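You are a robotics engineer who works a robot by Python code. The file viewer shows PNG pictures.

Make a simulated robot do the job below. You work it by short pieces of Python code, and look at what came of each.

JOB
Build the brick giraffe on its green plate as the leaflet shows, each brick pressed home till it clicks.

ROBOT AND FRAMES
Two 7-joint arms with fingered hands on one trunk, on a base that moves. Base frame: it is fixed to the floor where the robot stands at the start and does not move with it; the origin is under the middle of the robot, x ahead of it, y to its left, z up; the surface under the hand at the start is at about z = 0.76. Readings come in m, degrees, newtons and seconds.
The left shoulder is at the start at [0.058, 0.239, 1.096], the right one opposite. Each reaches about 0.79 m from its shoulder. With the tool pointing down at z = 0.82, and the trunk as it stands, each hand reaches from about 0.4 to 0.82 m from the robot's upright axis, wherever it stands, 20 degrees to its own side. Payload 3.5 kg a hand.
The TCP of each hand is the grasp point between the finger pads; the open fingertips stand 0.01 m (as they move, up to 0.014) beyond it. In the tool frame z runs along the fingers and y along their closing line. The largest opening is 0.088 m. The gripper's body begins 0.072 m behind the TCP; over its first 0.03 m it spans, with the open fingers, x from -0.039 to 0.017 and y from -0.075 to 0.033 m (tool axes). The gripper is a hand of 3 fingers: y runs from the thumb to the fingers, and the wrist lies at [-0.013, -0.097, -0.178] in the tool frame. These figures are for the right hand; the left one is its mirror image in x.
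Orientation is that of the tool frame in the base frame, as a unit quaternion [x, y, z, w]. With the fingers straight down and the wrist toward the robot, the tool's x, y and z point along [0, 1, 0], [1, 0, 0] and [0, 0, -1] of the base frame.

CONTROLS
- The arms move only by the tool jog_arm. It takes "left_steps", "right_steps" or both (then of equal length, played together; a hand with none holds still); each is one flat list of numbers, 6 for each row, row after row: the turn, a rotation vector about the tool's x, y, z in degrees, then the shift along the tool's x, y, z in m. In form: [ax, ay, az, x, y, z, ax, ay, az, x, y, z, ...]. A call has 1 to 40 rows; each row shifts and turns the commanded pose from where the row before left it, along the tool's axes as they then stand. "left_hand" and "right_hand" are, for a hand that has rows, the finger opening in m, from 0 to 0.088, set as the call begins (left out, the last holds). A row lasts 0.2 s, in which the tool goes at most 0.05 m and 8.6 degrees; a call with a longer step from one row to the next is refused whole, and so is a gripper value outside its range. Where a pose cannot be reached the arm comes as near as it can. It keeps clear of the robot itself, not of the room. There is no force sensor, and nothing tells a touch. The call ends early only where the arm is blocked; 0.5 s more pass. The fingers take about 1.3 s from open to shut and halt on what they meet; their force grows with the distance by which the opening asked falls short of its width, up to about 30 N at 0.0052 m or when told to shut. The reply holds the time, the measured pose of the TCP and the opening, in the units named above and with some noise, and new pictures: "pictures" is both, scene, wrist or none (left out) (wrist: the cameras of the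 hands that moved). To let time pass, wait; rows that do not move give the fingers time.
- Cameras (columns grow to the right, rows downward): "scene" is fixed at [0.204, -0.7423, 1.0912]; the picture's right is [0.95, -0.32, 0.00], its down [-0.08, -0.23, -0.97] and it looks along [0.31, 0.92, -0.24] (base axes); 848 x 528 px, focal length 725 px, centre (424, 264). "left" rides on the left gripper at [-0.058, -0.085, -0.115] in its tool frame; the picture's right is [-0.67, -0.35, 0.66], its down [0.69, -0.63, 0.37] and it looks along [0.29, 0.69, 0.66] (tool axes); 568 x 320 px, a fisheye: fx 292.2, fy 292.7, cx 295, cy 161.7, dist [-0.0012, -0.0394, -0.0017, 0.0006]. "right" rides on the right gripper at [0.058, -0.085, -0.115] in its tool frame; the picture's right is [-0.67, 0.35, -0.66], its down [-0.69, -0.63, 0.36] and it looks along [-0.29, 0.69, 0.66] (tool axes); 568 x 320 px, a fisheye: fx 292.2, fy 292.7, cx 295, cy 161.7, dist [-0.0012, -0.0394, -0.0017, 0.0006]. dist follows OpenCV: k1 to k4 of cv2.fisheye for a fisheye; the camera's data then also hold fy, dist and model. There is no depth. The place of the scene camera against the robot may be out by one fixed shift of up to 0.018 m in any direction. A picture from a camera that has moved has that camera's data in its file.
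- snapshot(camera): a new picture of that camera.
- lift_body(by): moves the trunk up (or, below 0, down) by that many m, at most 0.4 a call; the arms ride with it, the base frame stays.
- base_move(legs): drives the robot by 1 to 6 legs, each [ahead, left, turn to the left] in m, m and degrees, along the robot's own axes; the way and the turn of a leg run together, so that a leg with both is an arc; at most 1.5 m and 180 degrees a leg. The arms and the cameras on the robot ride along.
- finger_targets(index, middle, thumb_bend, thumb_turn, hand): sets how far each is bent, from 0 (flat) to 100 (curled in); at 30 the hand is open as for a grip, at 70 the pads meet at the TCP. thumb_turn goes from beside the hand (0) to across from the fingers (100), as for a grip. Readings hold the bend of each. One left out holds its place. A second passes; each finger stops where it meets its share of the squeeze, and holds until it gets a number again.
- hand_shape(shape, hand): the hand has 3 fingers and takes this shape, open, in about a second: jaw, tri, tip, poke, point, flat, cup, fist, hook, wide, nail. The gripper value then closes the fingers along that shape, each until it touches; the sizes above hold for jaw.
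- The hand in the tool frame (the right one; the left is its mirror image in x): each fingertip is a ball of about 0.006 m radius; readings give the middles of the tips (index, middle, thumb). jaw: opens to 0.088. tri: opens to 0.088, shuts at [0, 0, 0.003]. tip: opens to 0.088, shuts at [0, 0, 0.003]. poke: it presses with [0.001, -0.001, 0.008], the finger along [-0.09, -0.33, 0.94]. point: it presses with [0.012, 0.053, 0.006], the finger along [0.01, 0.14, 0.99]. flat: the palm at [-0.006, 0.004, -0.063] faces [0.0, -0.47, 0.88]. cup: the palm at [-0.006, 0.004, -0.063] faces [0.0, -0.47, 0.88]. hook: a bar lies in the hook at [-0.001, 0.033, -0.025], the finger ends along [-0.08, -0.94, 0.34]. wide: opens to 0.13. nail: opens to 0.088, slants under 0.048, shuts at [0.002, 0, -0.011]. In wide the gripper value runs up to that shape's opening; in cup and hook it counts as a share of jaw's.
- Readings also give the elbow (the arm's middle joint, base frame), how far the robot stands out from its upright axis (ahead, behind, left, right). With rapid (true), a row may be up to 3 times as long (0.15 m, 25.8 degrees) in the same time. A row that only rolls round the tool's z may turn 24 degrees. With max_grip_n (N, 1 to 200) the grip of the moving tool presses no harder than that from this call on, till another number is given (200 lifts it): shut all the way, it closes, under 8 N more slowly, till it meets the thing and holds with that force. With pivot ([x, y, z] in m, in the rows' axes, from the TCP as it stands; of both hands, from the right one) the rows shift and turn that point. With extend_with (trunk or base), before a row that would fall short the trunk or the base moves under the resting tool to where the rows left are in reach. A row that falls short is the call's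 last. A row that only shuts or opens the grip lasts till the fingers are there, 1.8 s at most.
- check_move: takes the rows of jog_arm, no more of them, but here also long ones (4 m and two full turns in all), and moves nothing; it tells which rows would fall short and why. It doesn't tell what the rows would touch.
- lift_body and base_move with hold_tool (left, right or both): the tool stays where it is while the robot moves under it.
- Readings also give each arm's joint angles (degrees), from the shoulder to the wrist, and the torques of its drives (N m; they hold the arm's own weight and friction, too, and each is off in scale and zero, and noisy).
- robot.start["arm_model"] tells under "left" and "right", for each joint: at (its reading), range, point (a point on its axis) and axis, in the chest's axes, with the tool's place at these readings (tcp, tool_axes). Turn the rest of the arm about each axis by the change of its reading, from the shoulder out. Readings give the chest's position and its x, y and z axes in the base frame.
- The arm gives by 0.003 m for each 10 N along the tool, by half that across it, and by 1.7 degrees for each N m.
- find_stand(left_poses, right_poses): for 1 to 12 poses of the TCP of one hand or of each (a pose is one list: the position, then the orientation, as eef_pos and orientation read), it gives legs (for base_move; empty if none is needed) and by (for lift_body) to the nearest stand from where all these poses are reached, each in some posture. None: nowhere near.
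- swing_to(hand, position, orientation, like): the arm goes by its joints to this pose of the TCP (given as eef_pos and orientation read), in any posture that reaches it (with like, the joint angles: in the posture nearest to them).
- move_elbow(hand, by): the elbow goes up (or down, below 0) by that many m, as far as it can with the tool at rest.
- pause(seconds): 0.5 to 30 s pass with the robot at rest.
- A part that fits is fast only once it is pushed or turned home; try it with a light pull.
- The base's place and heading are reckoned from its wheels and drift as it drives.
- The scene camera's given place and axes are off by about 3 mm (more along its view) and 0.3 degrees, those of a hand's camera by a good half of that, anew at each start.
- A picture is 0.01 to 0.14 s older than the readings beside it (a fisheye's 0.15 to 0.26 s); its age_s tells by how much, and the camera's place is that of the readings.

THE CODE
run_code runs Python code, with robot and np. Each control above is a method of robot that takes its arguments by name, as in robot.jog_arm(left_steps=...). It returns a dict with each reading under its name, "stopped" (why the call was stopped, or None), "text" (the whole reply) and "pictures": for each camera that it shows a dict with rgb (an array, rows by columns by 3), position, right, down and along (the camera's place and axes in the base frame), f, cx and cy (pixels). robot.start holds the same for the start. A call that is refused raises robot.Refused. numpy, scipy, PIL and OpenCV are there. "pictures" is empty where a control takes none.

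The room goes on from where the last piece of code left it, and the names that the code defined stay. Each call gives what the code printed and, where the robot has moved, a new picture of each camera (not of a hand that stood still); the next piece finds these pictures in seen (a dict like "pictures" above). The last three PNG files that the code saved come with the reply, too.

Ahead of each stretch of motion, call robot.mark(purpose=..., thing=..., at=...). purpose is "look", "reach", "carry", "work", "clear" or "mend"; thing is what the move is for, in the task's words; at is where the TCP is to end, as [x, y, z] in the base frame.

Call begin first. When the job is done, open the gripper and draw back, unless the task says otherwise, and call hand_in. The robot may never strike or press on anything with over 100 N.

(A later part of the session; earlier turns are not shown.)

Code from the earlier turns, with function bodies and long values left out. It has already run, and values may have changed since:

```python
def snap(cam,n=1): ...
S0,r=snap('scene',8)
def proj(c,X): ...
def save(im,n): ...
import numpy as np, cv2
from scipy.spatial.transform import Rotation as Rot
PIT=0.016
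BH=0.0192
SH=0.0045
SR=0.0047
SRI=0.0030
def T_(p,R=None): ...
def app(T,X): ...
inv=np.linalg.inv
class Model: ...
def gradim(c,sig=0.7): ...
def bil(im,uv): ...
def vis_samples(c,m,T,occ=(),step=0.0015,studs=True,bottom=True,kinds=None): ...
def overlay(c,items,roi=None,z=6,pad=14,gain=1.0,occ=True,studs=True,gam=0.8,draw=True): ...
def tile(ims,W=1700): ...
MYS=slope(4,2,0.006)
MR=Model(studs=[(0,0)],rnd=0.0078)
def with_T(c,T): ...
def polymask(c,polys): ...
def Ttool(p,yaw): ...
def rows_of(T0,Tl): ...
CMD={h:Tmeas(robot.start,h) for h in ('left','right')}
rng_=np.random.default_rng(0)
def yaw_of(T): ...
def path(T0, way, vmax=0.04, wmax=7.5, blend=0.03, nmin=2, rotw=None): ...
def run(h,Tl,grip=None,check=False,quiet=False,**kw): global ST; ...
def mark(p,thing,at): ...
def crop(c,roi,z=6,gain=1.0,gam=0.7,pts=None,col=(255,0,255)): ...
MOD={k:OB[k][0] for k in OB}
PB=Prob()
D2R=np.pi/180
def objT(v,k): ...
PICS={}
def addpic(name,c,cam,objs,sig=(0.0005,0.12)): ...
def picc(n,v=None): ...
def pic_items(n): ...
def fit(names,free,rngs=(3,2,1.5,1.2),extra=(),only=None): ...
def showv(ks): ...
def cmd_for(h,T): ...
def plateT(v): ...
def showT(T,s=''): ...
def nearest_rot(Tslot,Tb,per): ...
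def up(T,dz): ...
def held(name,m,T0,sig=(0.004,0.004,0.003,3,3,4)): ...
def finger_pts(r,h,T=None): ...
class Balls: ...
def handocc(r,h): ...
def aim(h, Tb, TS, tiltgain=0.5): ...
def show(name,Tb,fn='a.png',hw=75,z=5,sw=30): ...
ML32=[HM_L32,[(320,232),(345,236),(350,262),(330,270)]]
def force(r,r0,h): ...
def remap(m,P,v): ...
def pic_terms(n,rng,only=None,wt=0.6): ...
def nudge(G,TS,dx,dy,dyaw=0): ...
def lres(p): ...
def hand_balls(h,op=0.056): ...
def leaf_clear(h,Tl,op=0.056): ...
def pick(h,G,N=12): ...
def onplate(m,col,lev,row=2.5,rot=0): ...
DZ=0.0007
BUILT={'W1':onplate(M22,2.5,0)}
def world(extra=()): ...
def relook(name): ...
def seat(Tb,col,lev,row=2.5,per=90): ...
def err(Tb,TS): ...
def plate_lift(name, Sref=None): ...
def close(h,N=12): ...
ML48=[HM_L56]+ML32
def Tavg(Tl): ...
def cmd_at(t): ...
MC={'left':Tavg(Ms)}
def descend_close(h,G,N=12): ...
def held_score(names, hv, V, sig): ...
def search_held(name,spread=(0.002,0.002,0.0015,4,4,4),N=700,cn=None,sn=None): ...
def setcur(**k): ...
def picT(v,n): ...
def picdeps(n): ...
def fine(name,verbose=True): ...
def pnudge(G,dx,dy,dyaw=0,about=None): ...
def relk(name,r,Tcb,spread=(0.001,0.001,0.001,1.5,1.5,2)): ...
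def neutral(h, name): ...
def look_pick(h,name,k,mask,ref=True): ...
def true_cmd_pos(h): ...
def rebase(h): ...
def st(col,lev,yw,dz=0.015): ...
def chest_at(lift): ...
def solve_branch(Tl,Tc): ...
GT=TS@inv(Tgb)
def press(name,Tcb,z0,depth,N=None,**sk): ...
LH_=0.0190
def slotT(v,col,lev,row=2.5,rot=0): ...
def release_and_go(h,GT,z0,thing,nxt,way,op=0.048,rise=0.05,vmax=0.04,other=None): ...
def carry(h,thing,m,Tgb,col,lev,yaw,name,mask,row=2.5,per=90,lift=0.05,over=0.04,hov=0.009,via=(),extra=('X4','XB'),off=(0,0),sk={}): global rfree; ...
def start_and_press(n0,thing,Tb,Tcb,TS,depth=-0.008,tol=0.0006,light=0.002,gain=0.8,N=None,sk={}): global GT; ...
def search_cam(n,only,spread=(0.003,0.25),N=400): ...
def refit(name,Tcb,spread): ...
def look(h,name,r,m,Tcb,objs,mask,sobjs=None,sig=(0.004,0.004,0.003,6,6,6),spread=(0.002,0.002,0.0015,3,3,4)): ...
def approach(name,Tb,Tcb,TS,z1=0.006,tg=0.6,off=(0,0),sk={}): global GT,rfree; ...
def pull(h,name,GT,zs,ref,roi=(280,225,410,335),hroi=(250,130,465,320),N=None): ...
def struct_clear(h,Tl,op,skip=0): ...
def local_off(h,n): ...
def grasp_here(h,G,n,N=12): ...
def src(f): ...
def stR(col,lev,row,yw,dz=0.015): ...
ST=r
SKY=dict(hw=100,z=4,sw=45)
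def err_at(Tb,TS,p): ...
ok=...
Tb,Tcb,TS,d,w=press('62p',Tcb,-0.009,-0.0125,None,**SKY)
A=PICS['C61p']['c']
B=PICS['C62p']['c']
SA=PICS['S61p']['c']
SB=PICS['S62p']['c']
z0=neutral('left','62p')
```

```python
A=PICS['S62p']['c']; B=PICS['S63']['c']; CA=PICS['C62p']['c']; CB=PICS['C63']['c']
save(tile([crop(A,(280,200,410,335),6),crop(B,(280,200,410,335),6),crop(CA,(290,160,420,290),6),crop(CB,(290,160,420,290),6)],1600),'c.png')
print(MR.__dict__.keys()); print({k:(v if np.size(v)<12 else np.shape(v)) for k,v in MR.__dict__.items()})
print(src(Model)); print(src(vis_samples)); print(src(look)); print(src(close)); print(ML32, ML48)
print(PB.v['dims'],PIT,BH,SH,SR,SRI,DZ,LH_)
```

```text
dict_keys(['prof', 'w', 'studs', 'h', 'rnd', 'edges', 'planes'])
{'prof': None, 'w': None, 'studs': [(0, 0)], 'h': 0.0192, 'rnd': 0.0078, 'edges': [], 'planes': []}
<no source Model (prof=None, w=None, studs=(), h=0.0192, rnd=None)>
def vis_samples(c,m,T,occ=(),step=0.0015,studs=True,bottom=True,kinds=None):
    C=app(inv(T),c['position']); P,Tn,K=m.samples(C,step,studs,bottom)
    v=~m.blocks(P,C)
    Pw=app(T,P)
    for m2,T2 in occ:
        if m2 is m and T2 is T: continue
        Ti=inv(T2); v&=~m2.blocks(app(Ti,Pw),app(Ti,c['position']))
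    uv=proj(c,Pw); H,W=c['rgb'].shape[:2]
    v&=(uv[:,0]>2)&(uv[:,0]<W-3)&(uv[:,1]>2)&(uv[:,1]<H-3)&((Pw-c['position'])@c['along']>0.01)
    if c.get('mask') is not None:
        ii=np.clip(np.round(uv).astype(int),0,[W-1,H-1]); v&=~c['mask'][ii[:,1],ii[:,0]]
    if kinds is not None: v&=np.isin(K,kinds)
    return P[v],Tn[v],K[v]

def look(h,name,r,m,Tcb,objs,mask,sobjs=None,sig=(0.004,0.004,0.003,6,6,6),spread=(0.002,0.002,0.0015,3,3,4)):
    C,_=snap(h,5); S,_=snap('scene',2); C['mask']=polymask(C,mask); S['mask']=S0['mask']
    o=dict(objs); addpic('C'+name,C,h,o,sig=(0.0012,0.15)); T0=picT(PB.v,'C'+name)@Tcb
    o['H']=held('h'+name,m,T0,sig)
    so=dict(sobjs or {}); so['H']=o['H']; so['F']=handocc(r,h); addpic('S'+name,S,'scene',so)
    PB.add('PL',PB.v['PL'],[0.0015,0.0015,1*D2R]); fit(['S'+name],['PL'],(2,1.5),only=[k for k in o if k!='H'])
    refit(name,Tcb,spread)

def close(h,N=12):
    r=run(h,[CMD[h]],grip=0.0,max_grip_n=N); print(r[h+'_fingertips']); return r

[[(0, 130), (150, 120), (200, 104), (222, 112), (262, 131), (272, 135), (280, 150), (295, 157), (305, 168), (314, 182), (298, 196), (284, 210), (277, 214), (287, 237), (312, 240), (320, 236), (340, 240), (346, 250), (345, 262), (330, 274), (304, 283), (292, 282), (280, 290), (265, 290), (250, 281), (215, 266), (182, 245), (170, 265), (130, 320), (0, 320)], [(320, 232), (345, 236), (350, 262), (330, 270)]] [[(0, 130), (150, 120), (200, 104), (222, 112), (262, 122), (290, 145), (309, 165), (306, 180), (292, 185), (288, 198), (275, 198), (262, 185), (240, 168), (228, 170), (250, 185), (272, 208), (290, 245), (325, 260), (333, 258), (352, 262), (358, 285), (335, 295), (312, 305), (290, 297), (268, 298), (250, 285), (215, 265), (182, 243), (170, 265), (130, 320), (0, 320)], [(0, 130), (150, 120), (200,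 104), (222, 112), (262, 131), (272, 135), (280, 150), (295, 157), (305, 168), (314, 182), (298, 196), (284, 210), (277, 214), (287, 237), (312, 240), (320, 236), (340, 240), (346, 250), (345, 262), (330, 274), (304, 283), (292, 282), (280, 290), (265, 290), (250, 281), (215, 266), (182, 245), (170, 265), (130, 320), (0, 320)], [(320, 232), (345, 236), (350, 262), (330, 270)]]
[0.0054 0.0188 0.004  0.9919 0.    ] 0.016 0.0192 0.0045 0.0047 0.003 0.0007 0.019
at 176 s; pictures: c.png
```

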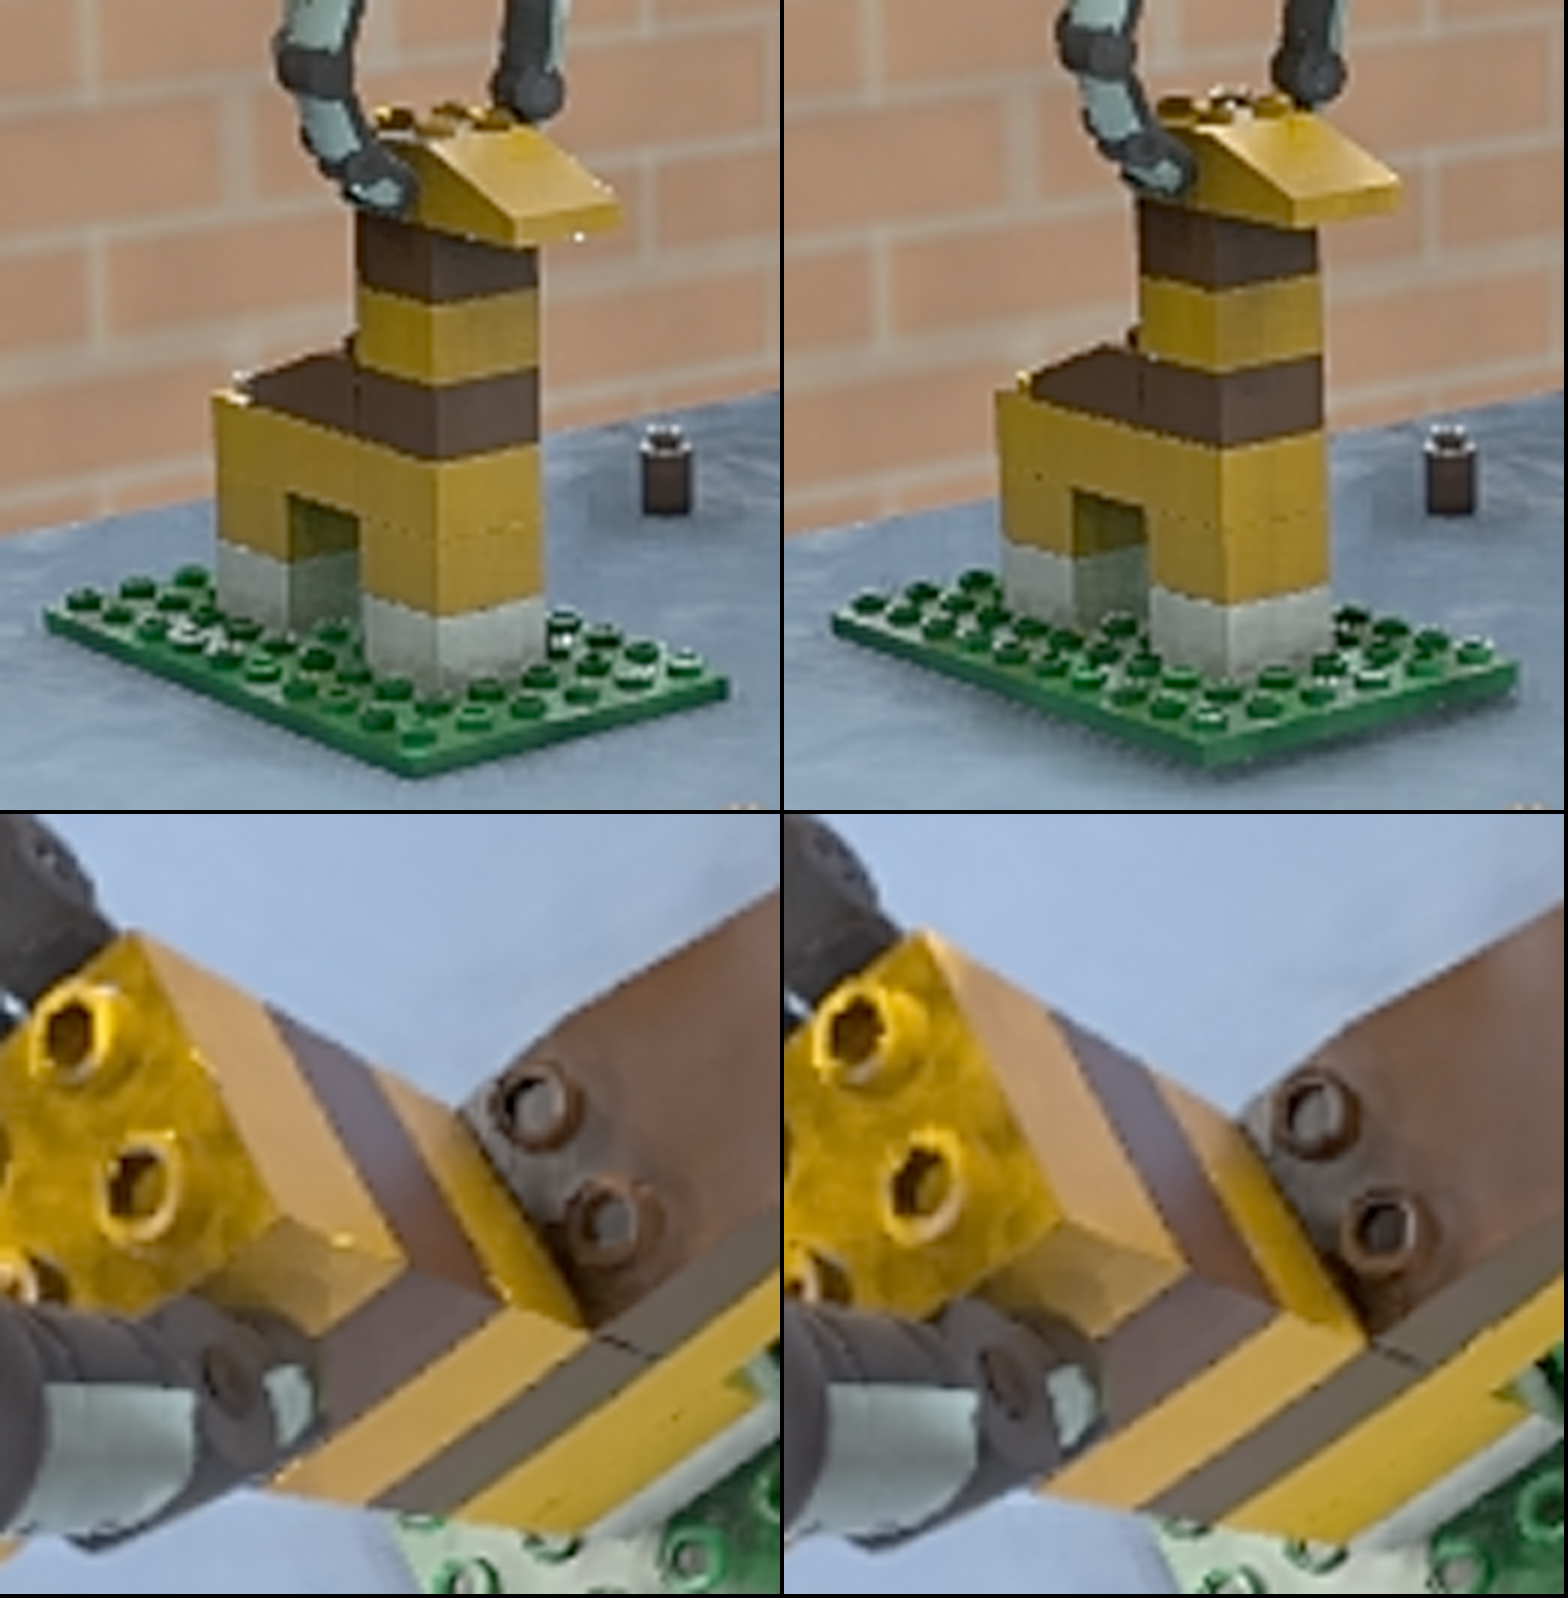

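```python
BUILT['YS']=onplate(MYS,7.5,6)
def graspR(k,yaw,gz=0.0142):
    T=objT(PB.v,k); return Ttool(T[:3,3]+[0,0,gz+0.003],yaw)@T_([-0.002,-0.0005,0])
for yw in (-67,-75,-85): print(yw,solve_branch([graspR('Rb',yw)],chest_at(0.12)),struct_clear('left',[graspR('Rb',yw)],0.048))
for yw in (-35,-45,-56): print(yw,solve_branch([graspR('Ra',yw)],chest_at(0.12)),leaf_clear('left',[graspR('Ra',yw)],0.048))
Gc=cmd_for('left',graspR('Rb',-70)); A=up(GT,0.042)
mid=Tavg([A,up(Gc,0.10),up(Gc,0.10)]); mid[2,3]=0.915
way=[mid,up(Gc,0.06),up(Gc,0.022)]
pl=path(up(GT,z0+0.001),[A]+way,blend=0.02,vmax=0.04)
print(len(pl),leaf_clear('left',pl,0.048),[float(struct_clear('left',[T],0.048)) for T in pl])
print(robot.check_move(left_steps=rows_of(CMD['left'],pl+[Gc]))['text'][:200])
```

```text
-67 (array([48.6557]), array([4])) 0.0548
-75 (array([42.1114]), array([4])) 0.0513
-85 (array([32.3702]), array([4])) 0.0491
-35 (array([42.4906]), array([4])) 0.095
-45 (array([31.1808]), array([4])) 0.091
-56 (array([-1.3749]), array([4])) 0.09
17 0.122 [0.0048, 0.0071, 0.0232, 0.0197, 0.0159, 0.0146, 0.0184, 0.0262, 0.0332, 0.0427, 0.0549, 0.0533, 0.0518, 0.0552, 0.0572, 0.0538, 0.0537]
every row is in reach
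left fingertips at the last pose, as now bent (base frame): [[0.435, 0.419, 0.776], [0.447, 0.423, 0.776], [0.426, 0.456, 0.776]]
at 176 s; pictures: scene
```

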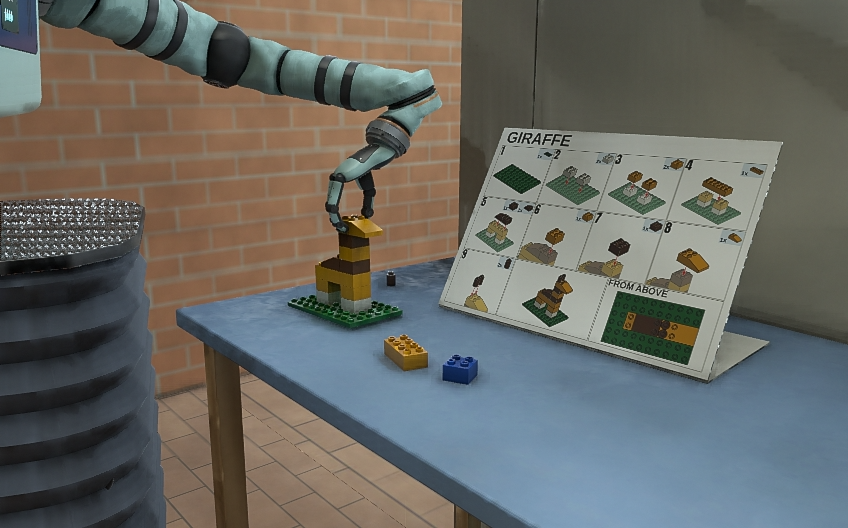

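```python
r=release_and_go('left',GT,z0+0.001,'yellow slope brick (head)','brown round 1x1 brick (horn)',way,op=0.048,rise=0.046)
n=look_pick('left','64','Rb',ML48)
```

```text
leaflet clearance 0.119
left t=182.1 stopped=None pos=[0.435  0.4363 0.8009] yaw=-69.72 tilt=[-0.15  0.21] meas-cmd=[-0.7  0.1  2.4]mm grip=0.0468
   q [29.1, 65.9, -43.9, 63.8, 138.9, -69.9, -72.2] elbow [0.1542, 0.4951, 1.1075] tq [8.81, 12.14, 5.07, 0.99, 0.27, 0.11, 0.06]
PL [0.4275 0.2839] -65.74
shift [0.5 3. ]
Rb [0.4379 0.4366] 160.76
pC64 [ 0.1  -0.97  0.02] [ 0.03  0.   -0.01]
true-cmd mm [-1.3  2.   0.7]
brick in tool [ 2.83  2.89 38.11] [  60.32 -169.3     0.41]
at 182 s; pictures: scene, left, a.png
```

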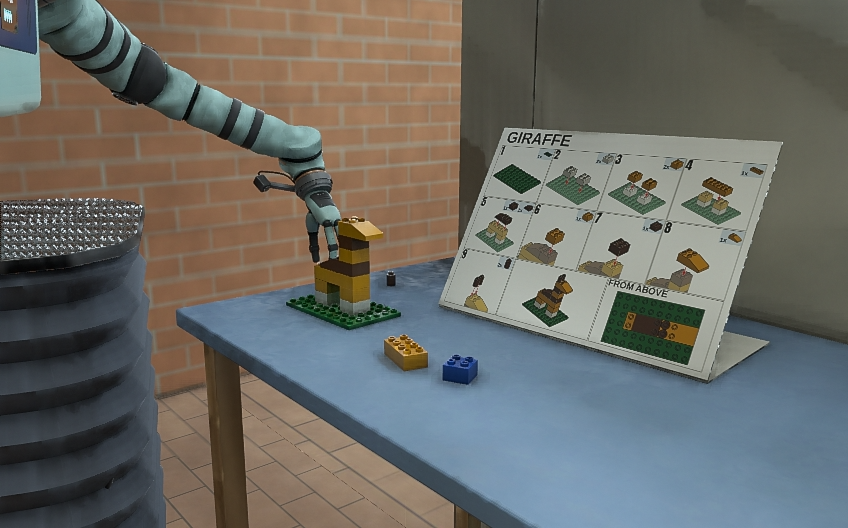

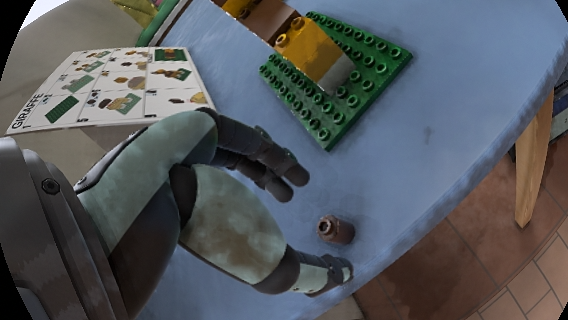

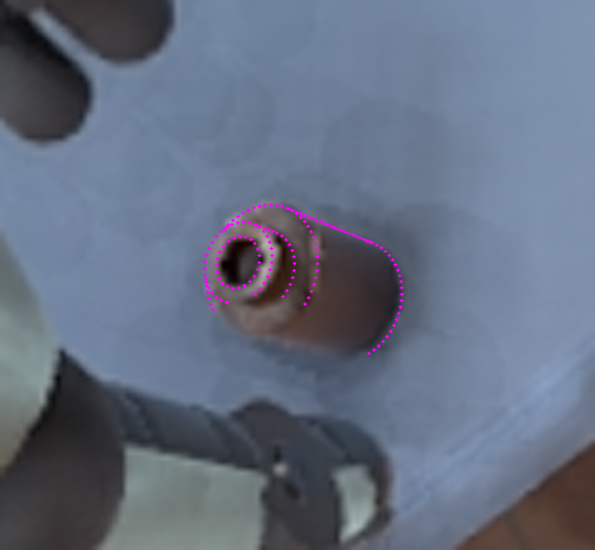

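```python
C=PICS[n]['c']; C['mask']=polymask(C,ML48[:1])
PICS[n]['objs'].update(world())
PB.add('Rb',PB.v['Rb'],[0.003,0.003,3*D2R]); PB.add('PL',PB.v['PL'],[0.001,0.001,0.5*D2R])
search_cam(n,[k for k in PICS[n]['objs']])
fit([n,'S64'],['Rb','p'+n,'PL'],(2,1.5,1.2,1.0)); showv(['Rb','p'+n,'PL'])
Tg=picT(PB.v,n)@inv(MC['left']); print('true-cmd mm',((Tg[:3,3]-CMD['left'][:3,3])*1000).round(1)); showT(inv(Tg)@objT(PB.v,'Rb'),'brick in tool'); print(local_off('left',n))
save(tile([overlay(picc(n),pic_items(n),roi=(300,195,375,265),z=9),overlay(picc(n),pic_items(n),roi=(240,0,420,160),z=4)],1500),'a.png')
print(ST['left_fingertips'])
```

```text
cam score 3.58 -> 4.57
Rb [0.4386 0.4379] 160.76
pC64 [0.53 0.53 0.43] [-0.04  0.01 -0.06]
PL [0.4275 0.2839] -66.16
true-cmd mm [-0.7  3.3 -0.4]
brick in tool [ 2.98  2.98 36.93] [  60.43 -169.23    0.46]
[-0.0007  0.0033  0.001 ]
[[-0.0051, 0.0291, 0.0028], [0.0093, 0.0292, 0.0025], [-0.0005, -0.0316, 0.0032]]
at 182 s; pictures: a.png
```

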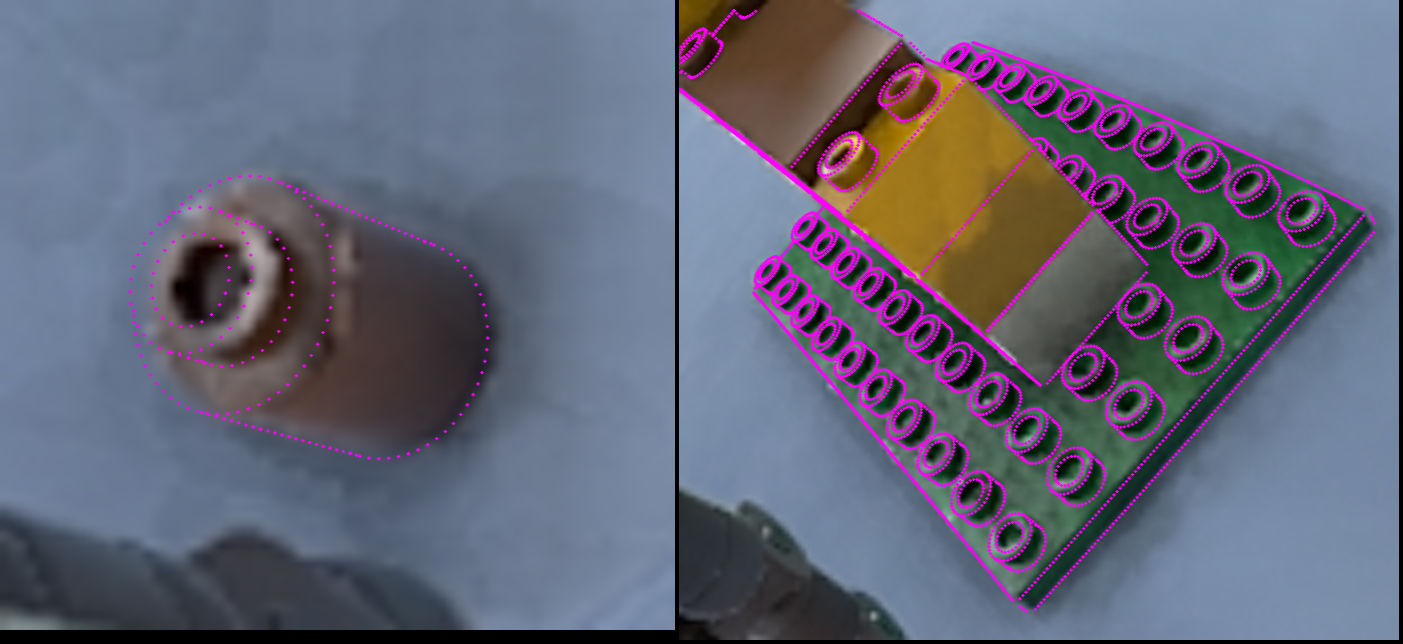

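```python
def escore(c,m,T,sig=0.7,kinds=None,occ=(),step=0.001,rm=True):
    P,Tn,K=vis_samples(c,m,T,occ,step=step,kinds=kinds)
    if rm: P=remap(m,P,PB.v)
    uv=proj(c,app(T,P)); t=proj(c,app(T,P+Tn*1e-4))-uv; t/=np.linalg.norm(t,axis=-1,keepdims=True)+1e-12; gx,gy=gradim(c,sig)
    g=np.linalg.norm(-bil(gx,uv)*t[...,1:2]+bil(gy,uv)*t[...,0:1],axis=-1); return np.sqrt(g).mean()
def search_xy(n,k,R=0.003):
    c=picc(n); T0=objT(PB.v,k); best=(-1,0,0)
    for st_,RR in ((0.0004,R),(0.0001,0.0004)):
        c0=best[1:]
        for dx in np.arange(-RR,RR+1e-9,st_):
            for dy in np.arange(-RR,RR+1e-9,st_):
                s=escore(c,MOD[k],T_([c0[0]+dx,c0[1]+dy,0])@T0)
                if s>best[0]: best=(s,c0[0]+dx,c0[1]+dy)
    print('score',escore(c,MOD[k],T0),'->',best); PB.v[k]=PB.v[k]+[best[1],best[2],0]; PB.mean[k]=PB.v[k].copy()
search_xy(n,'Rb')
showT(inv(Tg)@objT(PB.v,'Rb'),'brick in tool'); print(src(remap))
save(tile([overlay(picc(n),pic_items(n),roi=(300,195,375,265),z=9),crop(picc(n),(300,195,375,265),9)],1500),'a.png')
```

```text
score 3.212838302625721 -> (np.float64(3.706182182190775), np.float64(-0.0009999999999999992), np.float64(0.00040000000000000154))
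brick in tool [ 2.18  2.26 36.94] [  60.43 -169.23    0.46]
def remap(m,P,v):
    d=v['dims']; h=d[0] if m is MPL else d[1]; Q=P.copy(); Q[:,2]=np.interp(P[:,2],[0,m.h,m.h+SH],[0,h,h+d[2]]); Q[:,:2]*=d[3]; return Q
at 182 s; pictures: a.png
```

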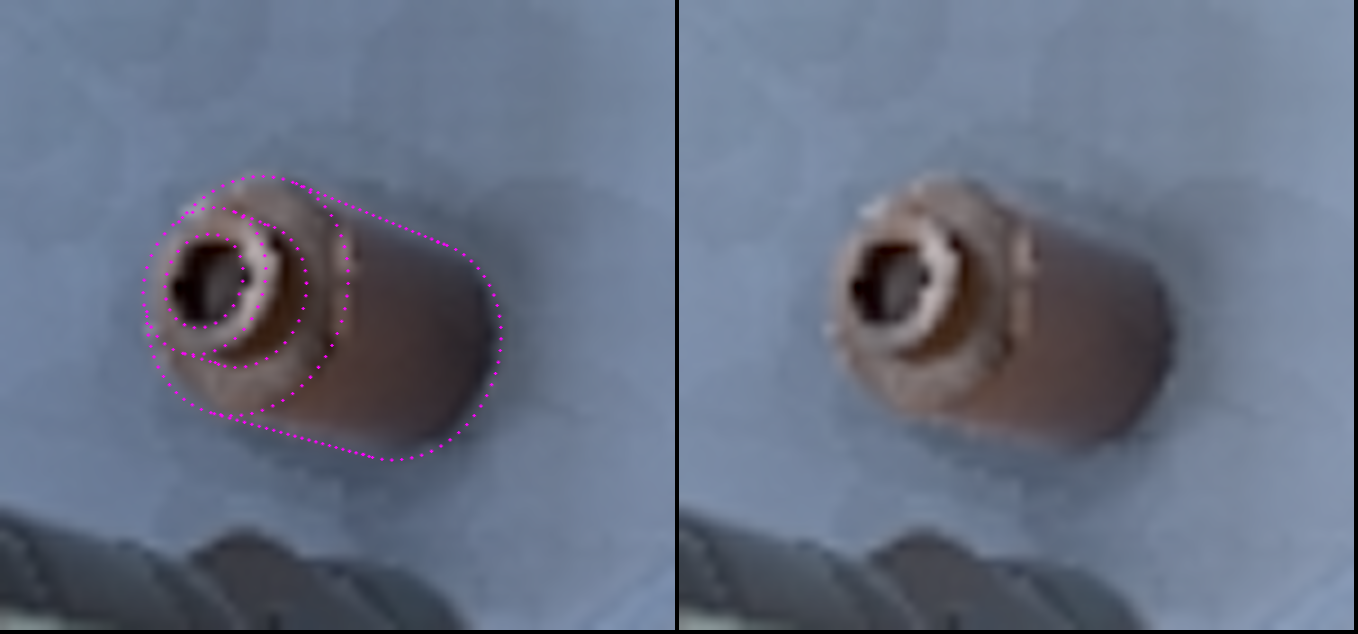

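```python
def graspR(k,yaw,gz=0.0139):
    T=objT(PB.v,k); return Ttool(T[:3,3]+[0,0,gz+0.003],yaw)@T_([-0.002,0.0003,0])
def grasp_round(h,k,yaw,n,N=7):
    G=graspR(k,yaw); mark('reach','brown round 1x1 brick (horn)',G)
    Gc=T_(G[:3,3]-local_off(h,n),G[:3,:3]); pl=path(CMD[h],[Gc],vmax=0.009)
    run(h,pl,grip=0.03,quiet=True); return close(h,N)
r=grasp_round('left','Rb',-70,n)
C,_=snap('left',5); cT=with_T(C,CMD['left']@MC['left'])
TGBR=T_([0.002,-0.0005,0.0155],Rot.from_euler('x',180,degrees=True).as_matrix())
save(tile([overlay(cT,[(MR,CMD['left']@TGBR)],roi=(255,165,375,285),z=6),crop(C,(255,165,375,285),6)],1600),'a.png'); CR1=C
```

```text
left t=184.7 stopped=None pos=[0.4351 0.4341 0.7796] yaw=-69.72 tilt=[-0.15  0.21] meas-cmd=[-1.5  0.1  2.7]mm grip=0.0079
   q [29.3, 62.4, -43.9, 59.4, 138.0, -69.9, -74.7] elbow [0.158, 0.4865, 1.0893] tq [8.9, 11.45, 4.88, 0.96, 0.31, 0.09, 0.02]
[[-0.0057, 0.0082, 0.0025], [0.0109, 0.011, 0.0024], [0.0007, -0.0115, 0.0029]]
at 185 s; pictures: scene, left, a.png
```

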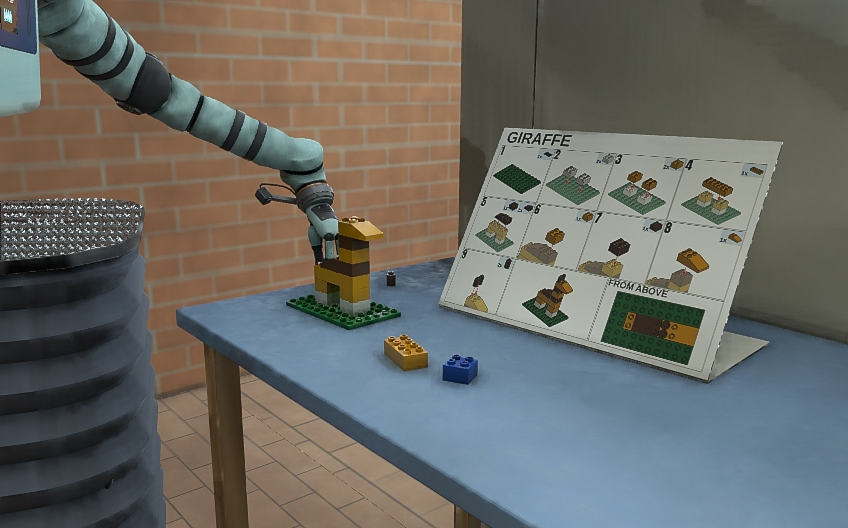

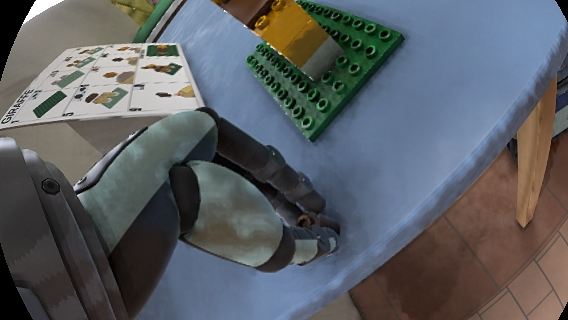

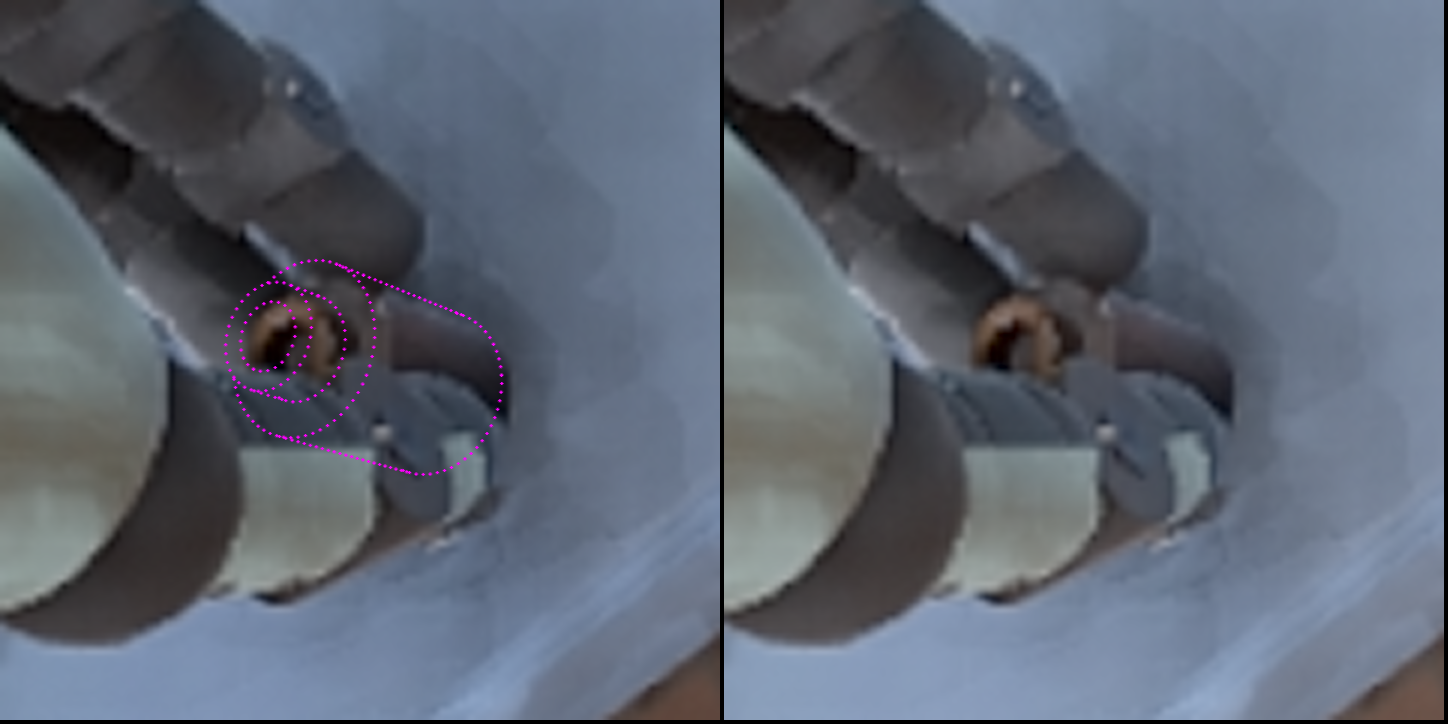

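```python
def cz(pts,x0=255,y0=165,z=6): return [(x0+(x+.5)/z-.5,y0+(y+.5)/z-.5) for x,y in pts]
ML16=[[(0,130),(150,120),(200,104),(222,112),(250,134),(268,146),(280,152),(288,166),(300,170),(311,180),(316,191),(324,196),(327,204),(324,211),(316,210),(308,208),(300,211),(294,216),(293,225)]+cz([(300,380),(335,374),(350,354),(378,354),(400,366),(440,366),(492,394),(512,428),(510,505),(440,556),(300,608)])+[(290,268),(272,274),(255,270),(215,262),(182,245),(170,265),(130,320),(0,320)]]
C=CR1; C['mask']=polymask(C,ML16)
addpic('C65',C,'left',world(),sig=(0.0012,0.15)); search_cam('C65',list(PICS['C65']['objs'])); fit(['C65'],['pC65'],(2,1.5,1.2)); showv(['pC65'])
c=picc('C65'); Tg=picT(PB.v,'C65')@inv(MC['left']); print('true-cmd',((Tg[:3,3]-CMD['left'][:3,3])*1000).round(1))
def search_pose(f,x0,sp,N=150,it=6):
    V=x0+rng_.normal(size=(N*2,len(x0)))*sp; V[0]=x0
    for i in range(it):
        s=np.array([f(v) for v in V]); top=V[np.argsort(-s)[:max(3,20>>i)]]; V=np.vstack([top,top[rng_.integers(len(top),size=N)]+rng_.normal(size=(N,len(x0)))*sp*0.5*0.6**i])
    s=np.array([f(v) for v in V]); return V[s.argmax()],s.max()
T0=objT(PB.v,'Rb'); T0=T_(T0[:3,3])
mk=lambda v:T0@T_([v[0],v[1],0],Rot.from_rotvec([v[2],v[3],0]).as_matrix())
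for rep in range(3):
    v,s=search_pose(lambda v:escore(c,MR,mk(v)),np.zeros(4),np.array([0.001,0.001,0.05,0.05]))
    Th=mk(v); E=inv(Tg)@Th; print(round(s,2),(v[:2]*1000).round(2),(v[2:]/D2R).round(1),'in tool: bottom',(E[:3,3]*1000).round(2),'axis',(E[:3,2]/D2R).round(1),'grip level',(app(E,[0,0,0.013])*1000).round(2))
im=crop(C,(255,165,375,285),6); mk_=cv2.resize(C['mask'][165:285,255:375].astype(np.uint8),None,fx=6,fy=6,interpolation=cv2.INTER_NEAREST)>0; im[mk_]=(im[mk_]*0.7+[60,0,0]).astype(np.uint8)
save(tile([overlay(c,[(MR,Th)],roi=(280,195,350,255),z=11),im],1600),'a.png')
print([robot.snapshot(camera='left').get('left_fingertips') for i in range(3)])
```

```text
cam score 3.29 -> 4.67
pC65 [-1.56  0.77  0.19] [ 0.01  0.02 -0.13]
true-cmd [ 0.2  1.9 -0.6]
3.86 [0.11 1.63] [ 2.3 -0.9] in tool: bottom [ 2.28 -3.33 15.31] axis [ -1.9   1.5 -57.2] grip level [ 1.85 -3.    2.33]
3.86 [0.16 1.63] [ 2.3 -1. ] in tool: bottom [ 2.32 -3.31 15.31] axis [ -1.9   1.5 -57.2] grip level [ 1.88 -2.98  2.33]
3.86 [0.31 1.31] [ 1.2 -1.3] in tool: bottom [ 2.35 -2.96 15.31] axis [ -1.9   0.3 -57.3] grip level [ 1.92 -2.89  2.32]
[None, None, None]
at 185 s; pictures: a.png
```

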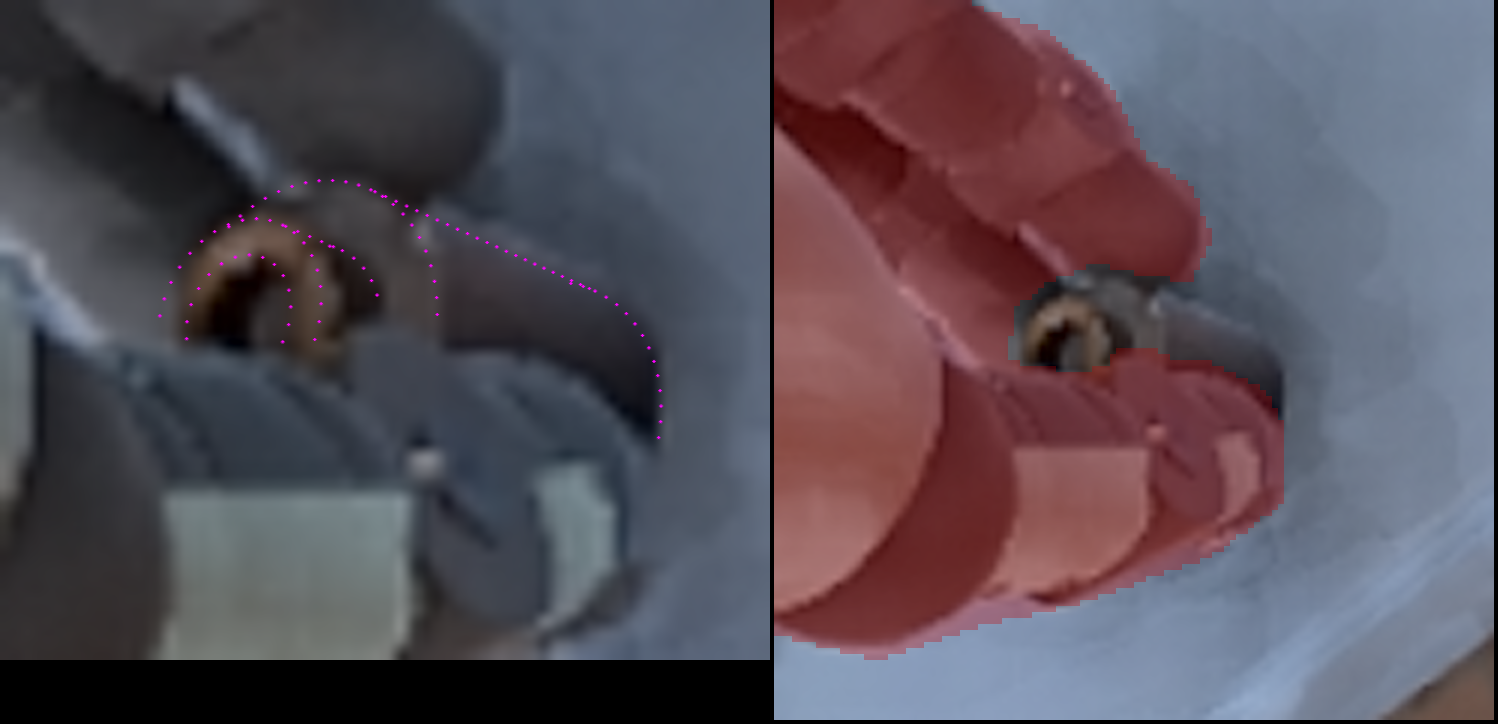

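```python
pa=PB.v['PL'][2]/D2R
TGBR=T_([0.0025,-0.0025,0.0155],Rot.from_euler('x',180,degrees=True).as_matrix())
def seat_round(col,lev,row): return slotT(PB.v,col,lev,row)@T_([0,0,DZ])
TS=seat_round(6,7,2); GT=TS@inv(TGBR); GT=T_(GT[:3,3],Ttool([0,0,0],pa)[:3,:3]); GT[:3,3]=TS[:3,3]-GT[:3,:3]@TGBR[:3,3]
print(yaw_of(GT),GT[:3,3])
mid=Tavg([CMD['left'],CMD['left'],GT]); mid[2,3]=GT[2,3]+0.012
pl=path(CMD['left'],[up(CMD['left'],0.06),mid,up(GT,0.03),up(GT,0.0105)],vmax=0.04,blend=0.02); pl+=[pl[-1]]
cl=[float(struct_clear('left',[T],0.012)) for T in pl]; print(cl,[round(T[2,3]-GT[2,3],3) for T in pl],[round(np.linalg.norm(T[:2,3]-GT[:2,3]),3) for T in pl])
ck=robot.check_move(left_steps=rows_of(CMD['left'],pl))['text'][:100]; print(ck); assert 'every row' in ck and min(cl)>0.008
mark('carry','brown round 1x1 brick (horn)',GT)
r=run('left',pl); rfree=r; print(r['left_fingertips'])
C,_=snap('left',6); S,_=snap('scene',4); CH,SH_=C,S
save(tile([crop(C,(255,150,405,300),5),crop(S,(320,185,390,245),11)],1600),'a.png')
```

```text
-66.15901771909692 [0.4286 0.2556 0.9157]
[0.0569, 0.0637, 0.0696, 0.0665, 0.0696, 0.0679, 0.0422, 0.026, 0.0255, 0.0167, 0.0103, 0.0103] [np.float64(-0.132), np.float64(-0.113), np.float64(-0.082), np.float64(-0.048), np.float64(-0.016), np.float64(0.01), np.float64(0.019), np.float64(0.024), np.float64(0.026), np.float64(0.017), np.float64(0.01), np.float64(0.01)] [np.float64(0.179), np.float64(0.179), np.float64(0.176), np.float64(0.159), np.float64(0.137), np.float64(0.113), np.float64(0.076), np.float64(0.038), np.float64(0.009), np.float64(0.0), np.float64(0.0), np.float64(0.0)]
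every row is in reach
left fingertips at the last pose, as now bent (base frame): [[0.426, 0.247, 0.
left t=187.4 stopped=None pos=[0.428  0.2543 0.929 ] yaw=-65.99 tilt=[-0.31 -0.18] meas-cmd=[-0.6 -1.3  2.8]mm grip=0.0069
   q [41.5, 76.5, -51.6, 108.9, 112.5, -53.0, -21.8] elbow [0.1698, 0.5106, 1.1753] tq [9.31, 8.41, 6.23, 1.07, 0.27, 0.29, 0.01]
[[-0.0047, 0.006, 0.0032], [0.0092, 0.0104, 0.0035], [-0.0013, -0.0118, 0.0024]]
at 187 s; pictures: scene, left, a.png
```

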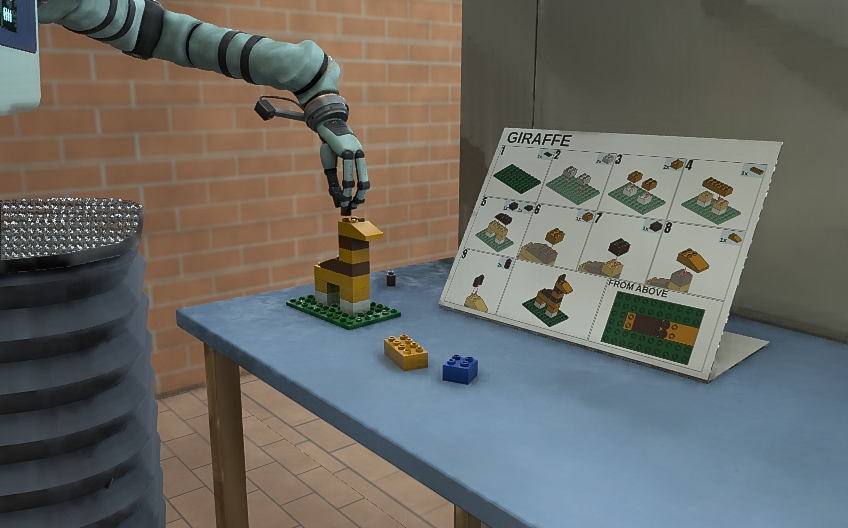

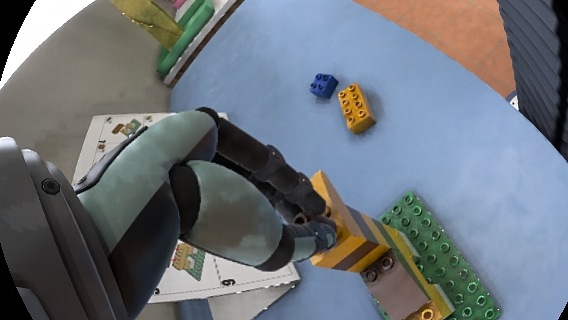

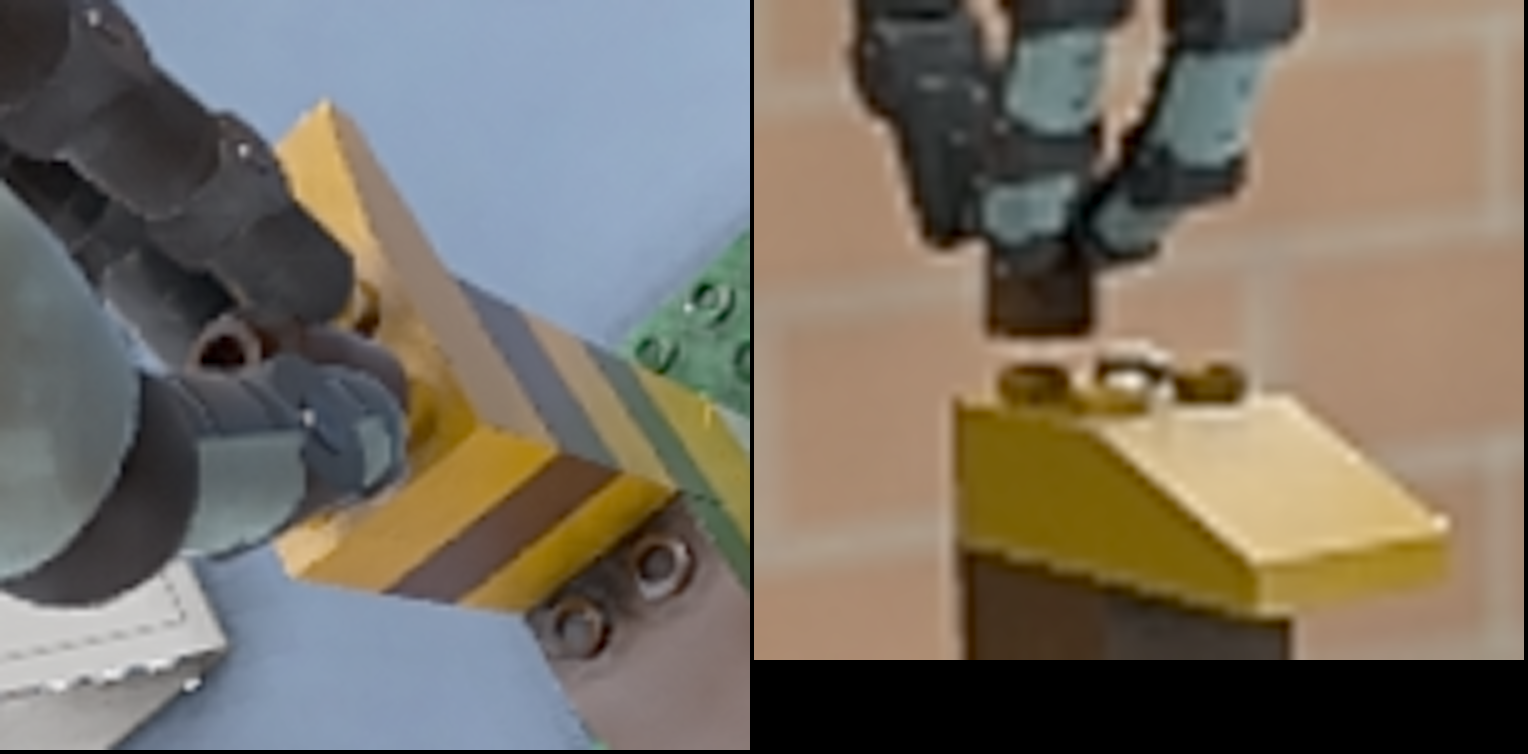

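```python
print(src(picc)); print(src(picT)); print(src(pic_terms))
def edge_pts(c,m,T,occ=(),step=0.0008,kinds=None):
    P,Tn,K=vis_samples(c,m,T,occ,step=step,kinds=kinds); return remap(m,P,PB.v),Tn,K
def escore_pts(c,X,X2,sig=0.7,sh=0):
    uv=proj(c,X); t=proj(c,X2)-uv; uv=uv+sh; t/=np.linalg.norm(t,axis=-1,keepdims=True)+1e-12; gx,gy=gradim(c,sig)
    return np.sqrt(np.linalg.norm(-bil(gx,uv)*t[...,1:2]+bil(gy,uv)*t[...,0:1],axis=-1))
def look_round(name,r,C=None,S=None,mask=None):
    if C is None: C,_=snap('left',6); S,_=snap('scene',4)
    C['mask']=polymask(C,(mask or ML16)+[[(292,205),(330,208),(342,222),(342,245),(292,245)]]); S['mask']=S0['mask']
    cn,sn='C'+name,'S'+name
    addpic(cn,C,'left',world(('X4','XB')),sig=(0.0012,0.15)); so=world(); so['F']=handocc(r,'left'); addpic(sn,S,'scene',so)
    PB.add('PL',PB.v['PL'],[0.0015,0.0015,1*D2R]); fit([sn],['PL'],(2,1.5),only=list(world()))
    search_cam(cn,list(PICS[cn]['objs'])); PB.add('PL',PB.v['PL'],[0.001,0.001,0.5*D2R]); PB.add('ss'+sn,[0,0],0.0008)
    for rng in (2,1.5,1.2,1.0):
        terms=pic_terms(cn,rng)+pic_terms(sn,rng,only=['PL'],wt=0.5)+pic_terms(sn,rng,only=[k for k in BUILT],wt=1.6)
        PB.solve(terms,['p'+cn,'PL','ss'+sn],2)
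    showv(['p'+cn,'PL']); print('ss',PB.v['ss'+sn]*1000); C['mask']=polymask(C,mask or ML16)
look_round('66',r,CH,SH_)
save(tile([overlay(picc('C66'),pic_items('C66'),roi=(285,160,405,290),z=6),overlay(picc('S66'),pic_items('S66'),roi=(325,190,390,250),z=12)],1600),'a.png')
```

```text
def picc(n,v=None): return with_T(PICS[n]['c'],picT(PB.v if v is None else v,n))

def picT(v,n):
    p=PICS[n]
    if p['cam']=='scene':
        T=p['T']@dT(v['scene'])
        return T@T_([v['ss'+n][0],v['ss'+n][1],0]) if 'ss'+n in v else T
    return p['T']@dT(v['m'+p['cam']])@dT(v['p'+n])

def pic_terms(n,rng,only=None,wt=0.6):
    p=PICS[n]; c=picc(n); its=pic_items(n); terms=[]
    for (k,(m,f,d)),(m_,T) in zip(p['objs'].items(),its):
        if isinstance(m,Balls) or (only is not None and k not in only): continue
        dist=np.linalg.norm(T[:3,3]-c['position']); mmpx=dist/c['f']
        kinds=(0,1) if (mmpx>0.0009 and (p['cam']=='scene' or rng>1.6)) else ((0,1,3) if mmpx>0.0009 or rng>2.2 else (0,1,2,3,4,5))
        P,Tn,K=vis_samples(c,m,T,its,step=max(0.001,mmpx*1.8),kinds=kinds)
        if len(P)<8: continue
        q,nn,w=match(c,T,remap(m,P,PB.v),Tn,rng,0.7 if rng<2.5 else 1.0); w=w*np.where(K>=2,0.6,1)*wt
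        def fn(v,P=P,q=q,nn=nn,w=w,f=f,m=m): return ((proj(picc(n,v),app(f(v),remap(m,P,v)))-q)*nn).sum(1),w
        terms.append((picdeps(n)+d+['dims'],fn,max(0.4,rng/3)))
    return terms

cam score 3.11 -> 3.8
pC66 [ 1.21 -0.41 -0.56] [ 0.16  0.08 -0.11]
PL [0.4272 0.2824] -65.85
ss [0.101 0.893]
at 187 s; pictures: a.png
```

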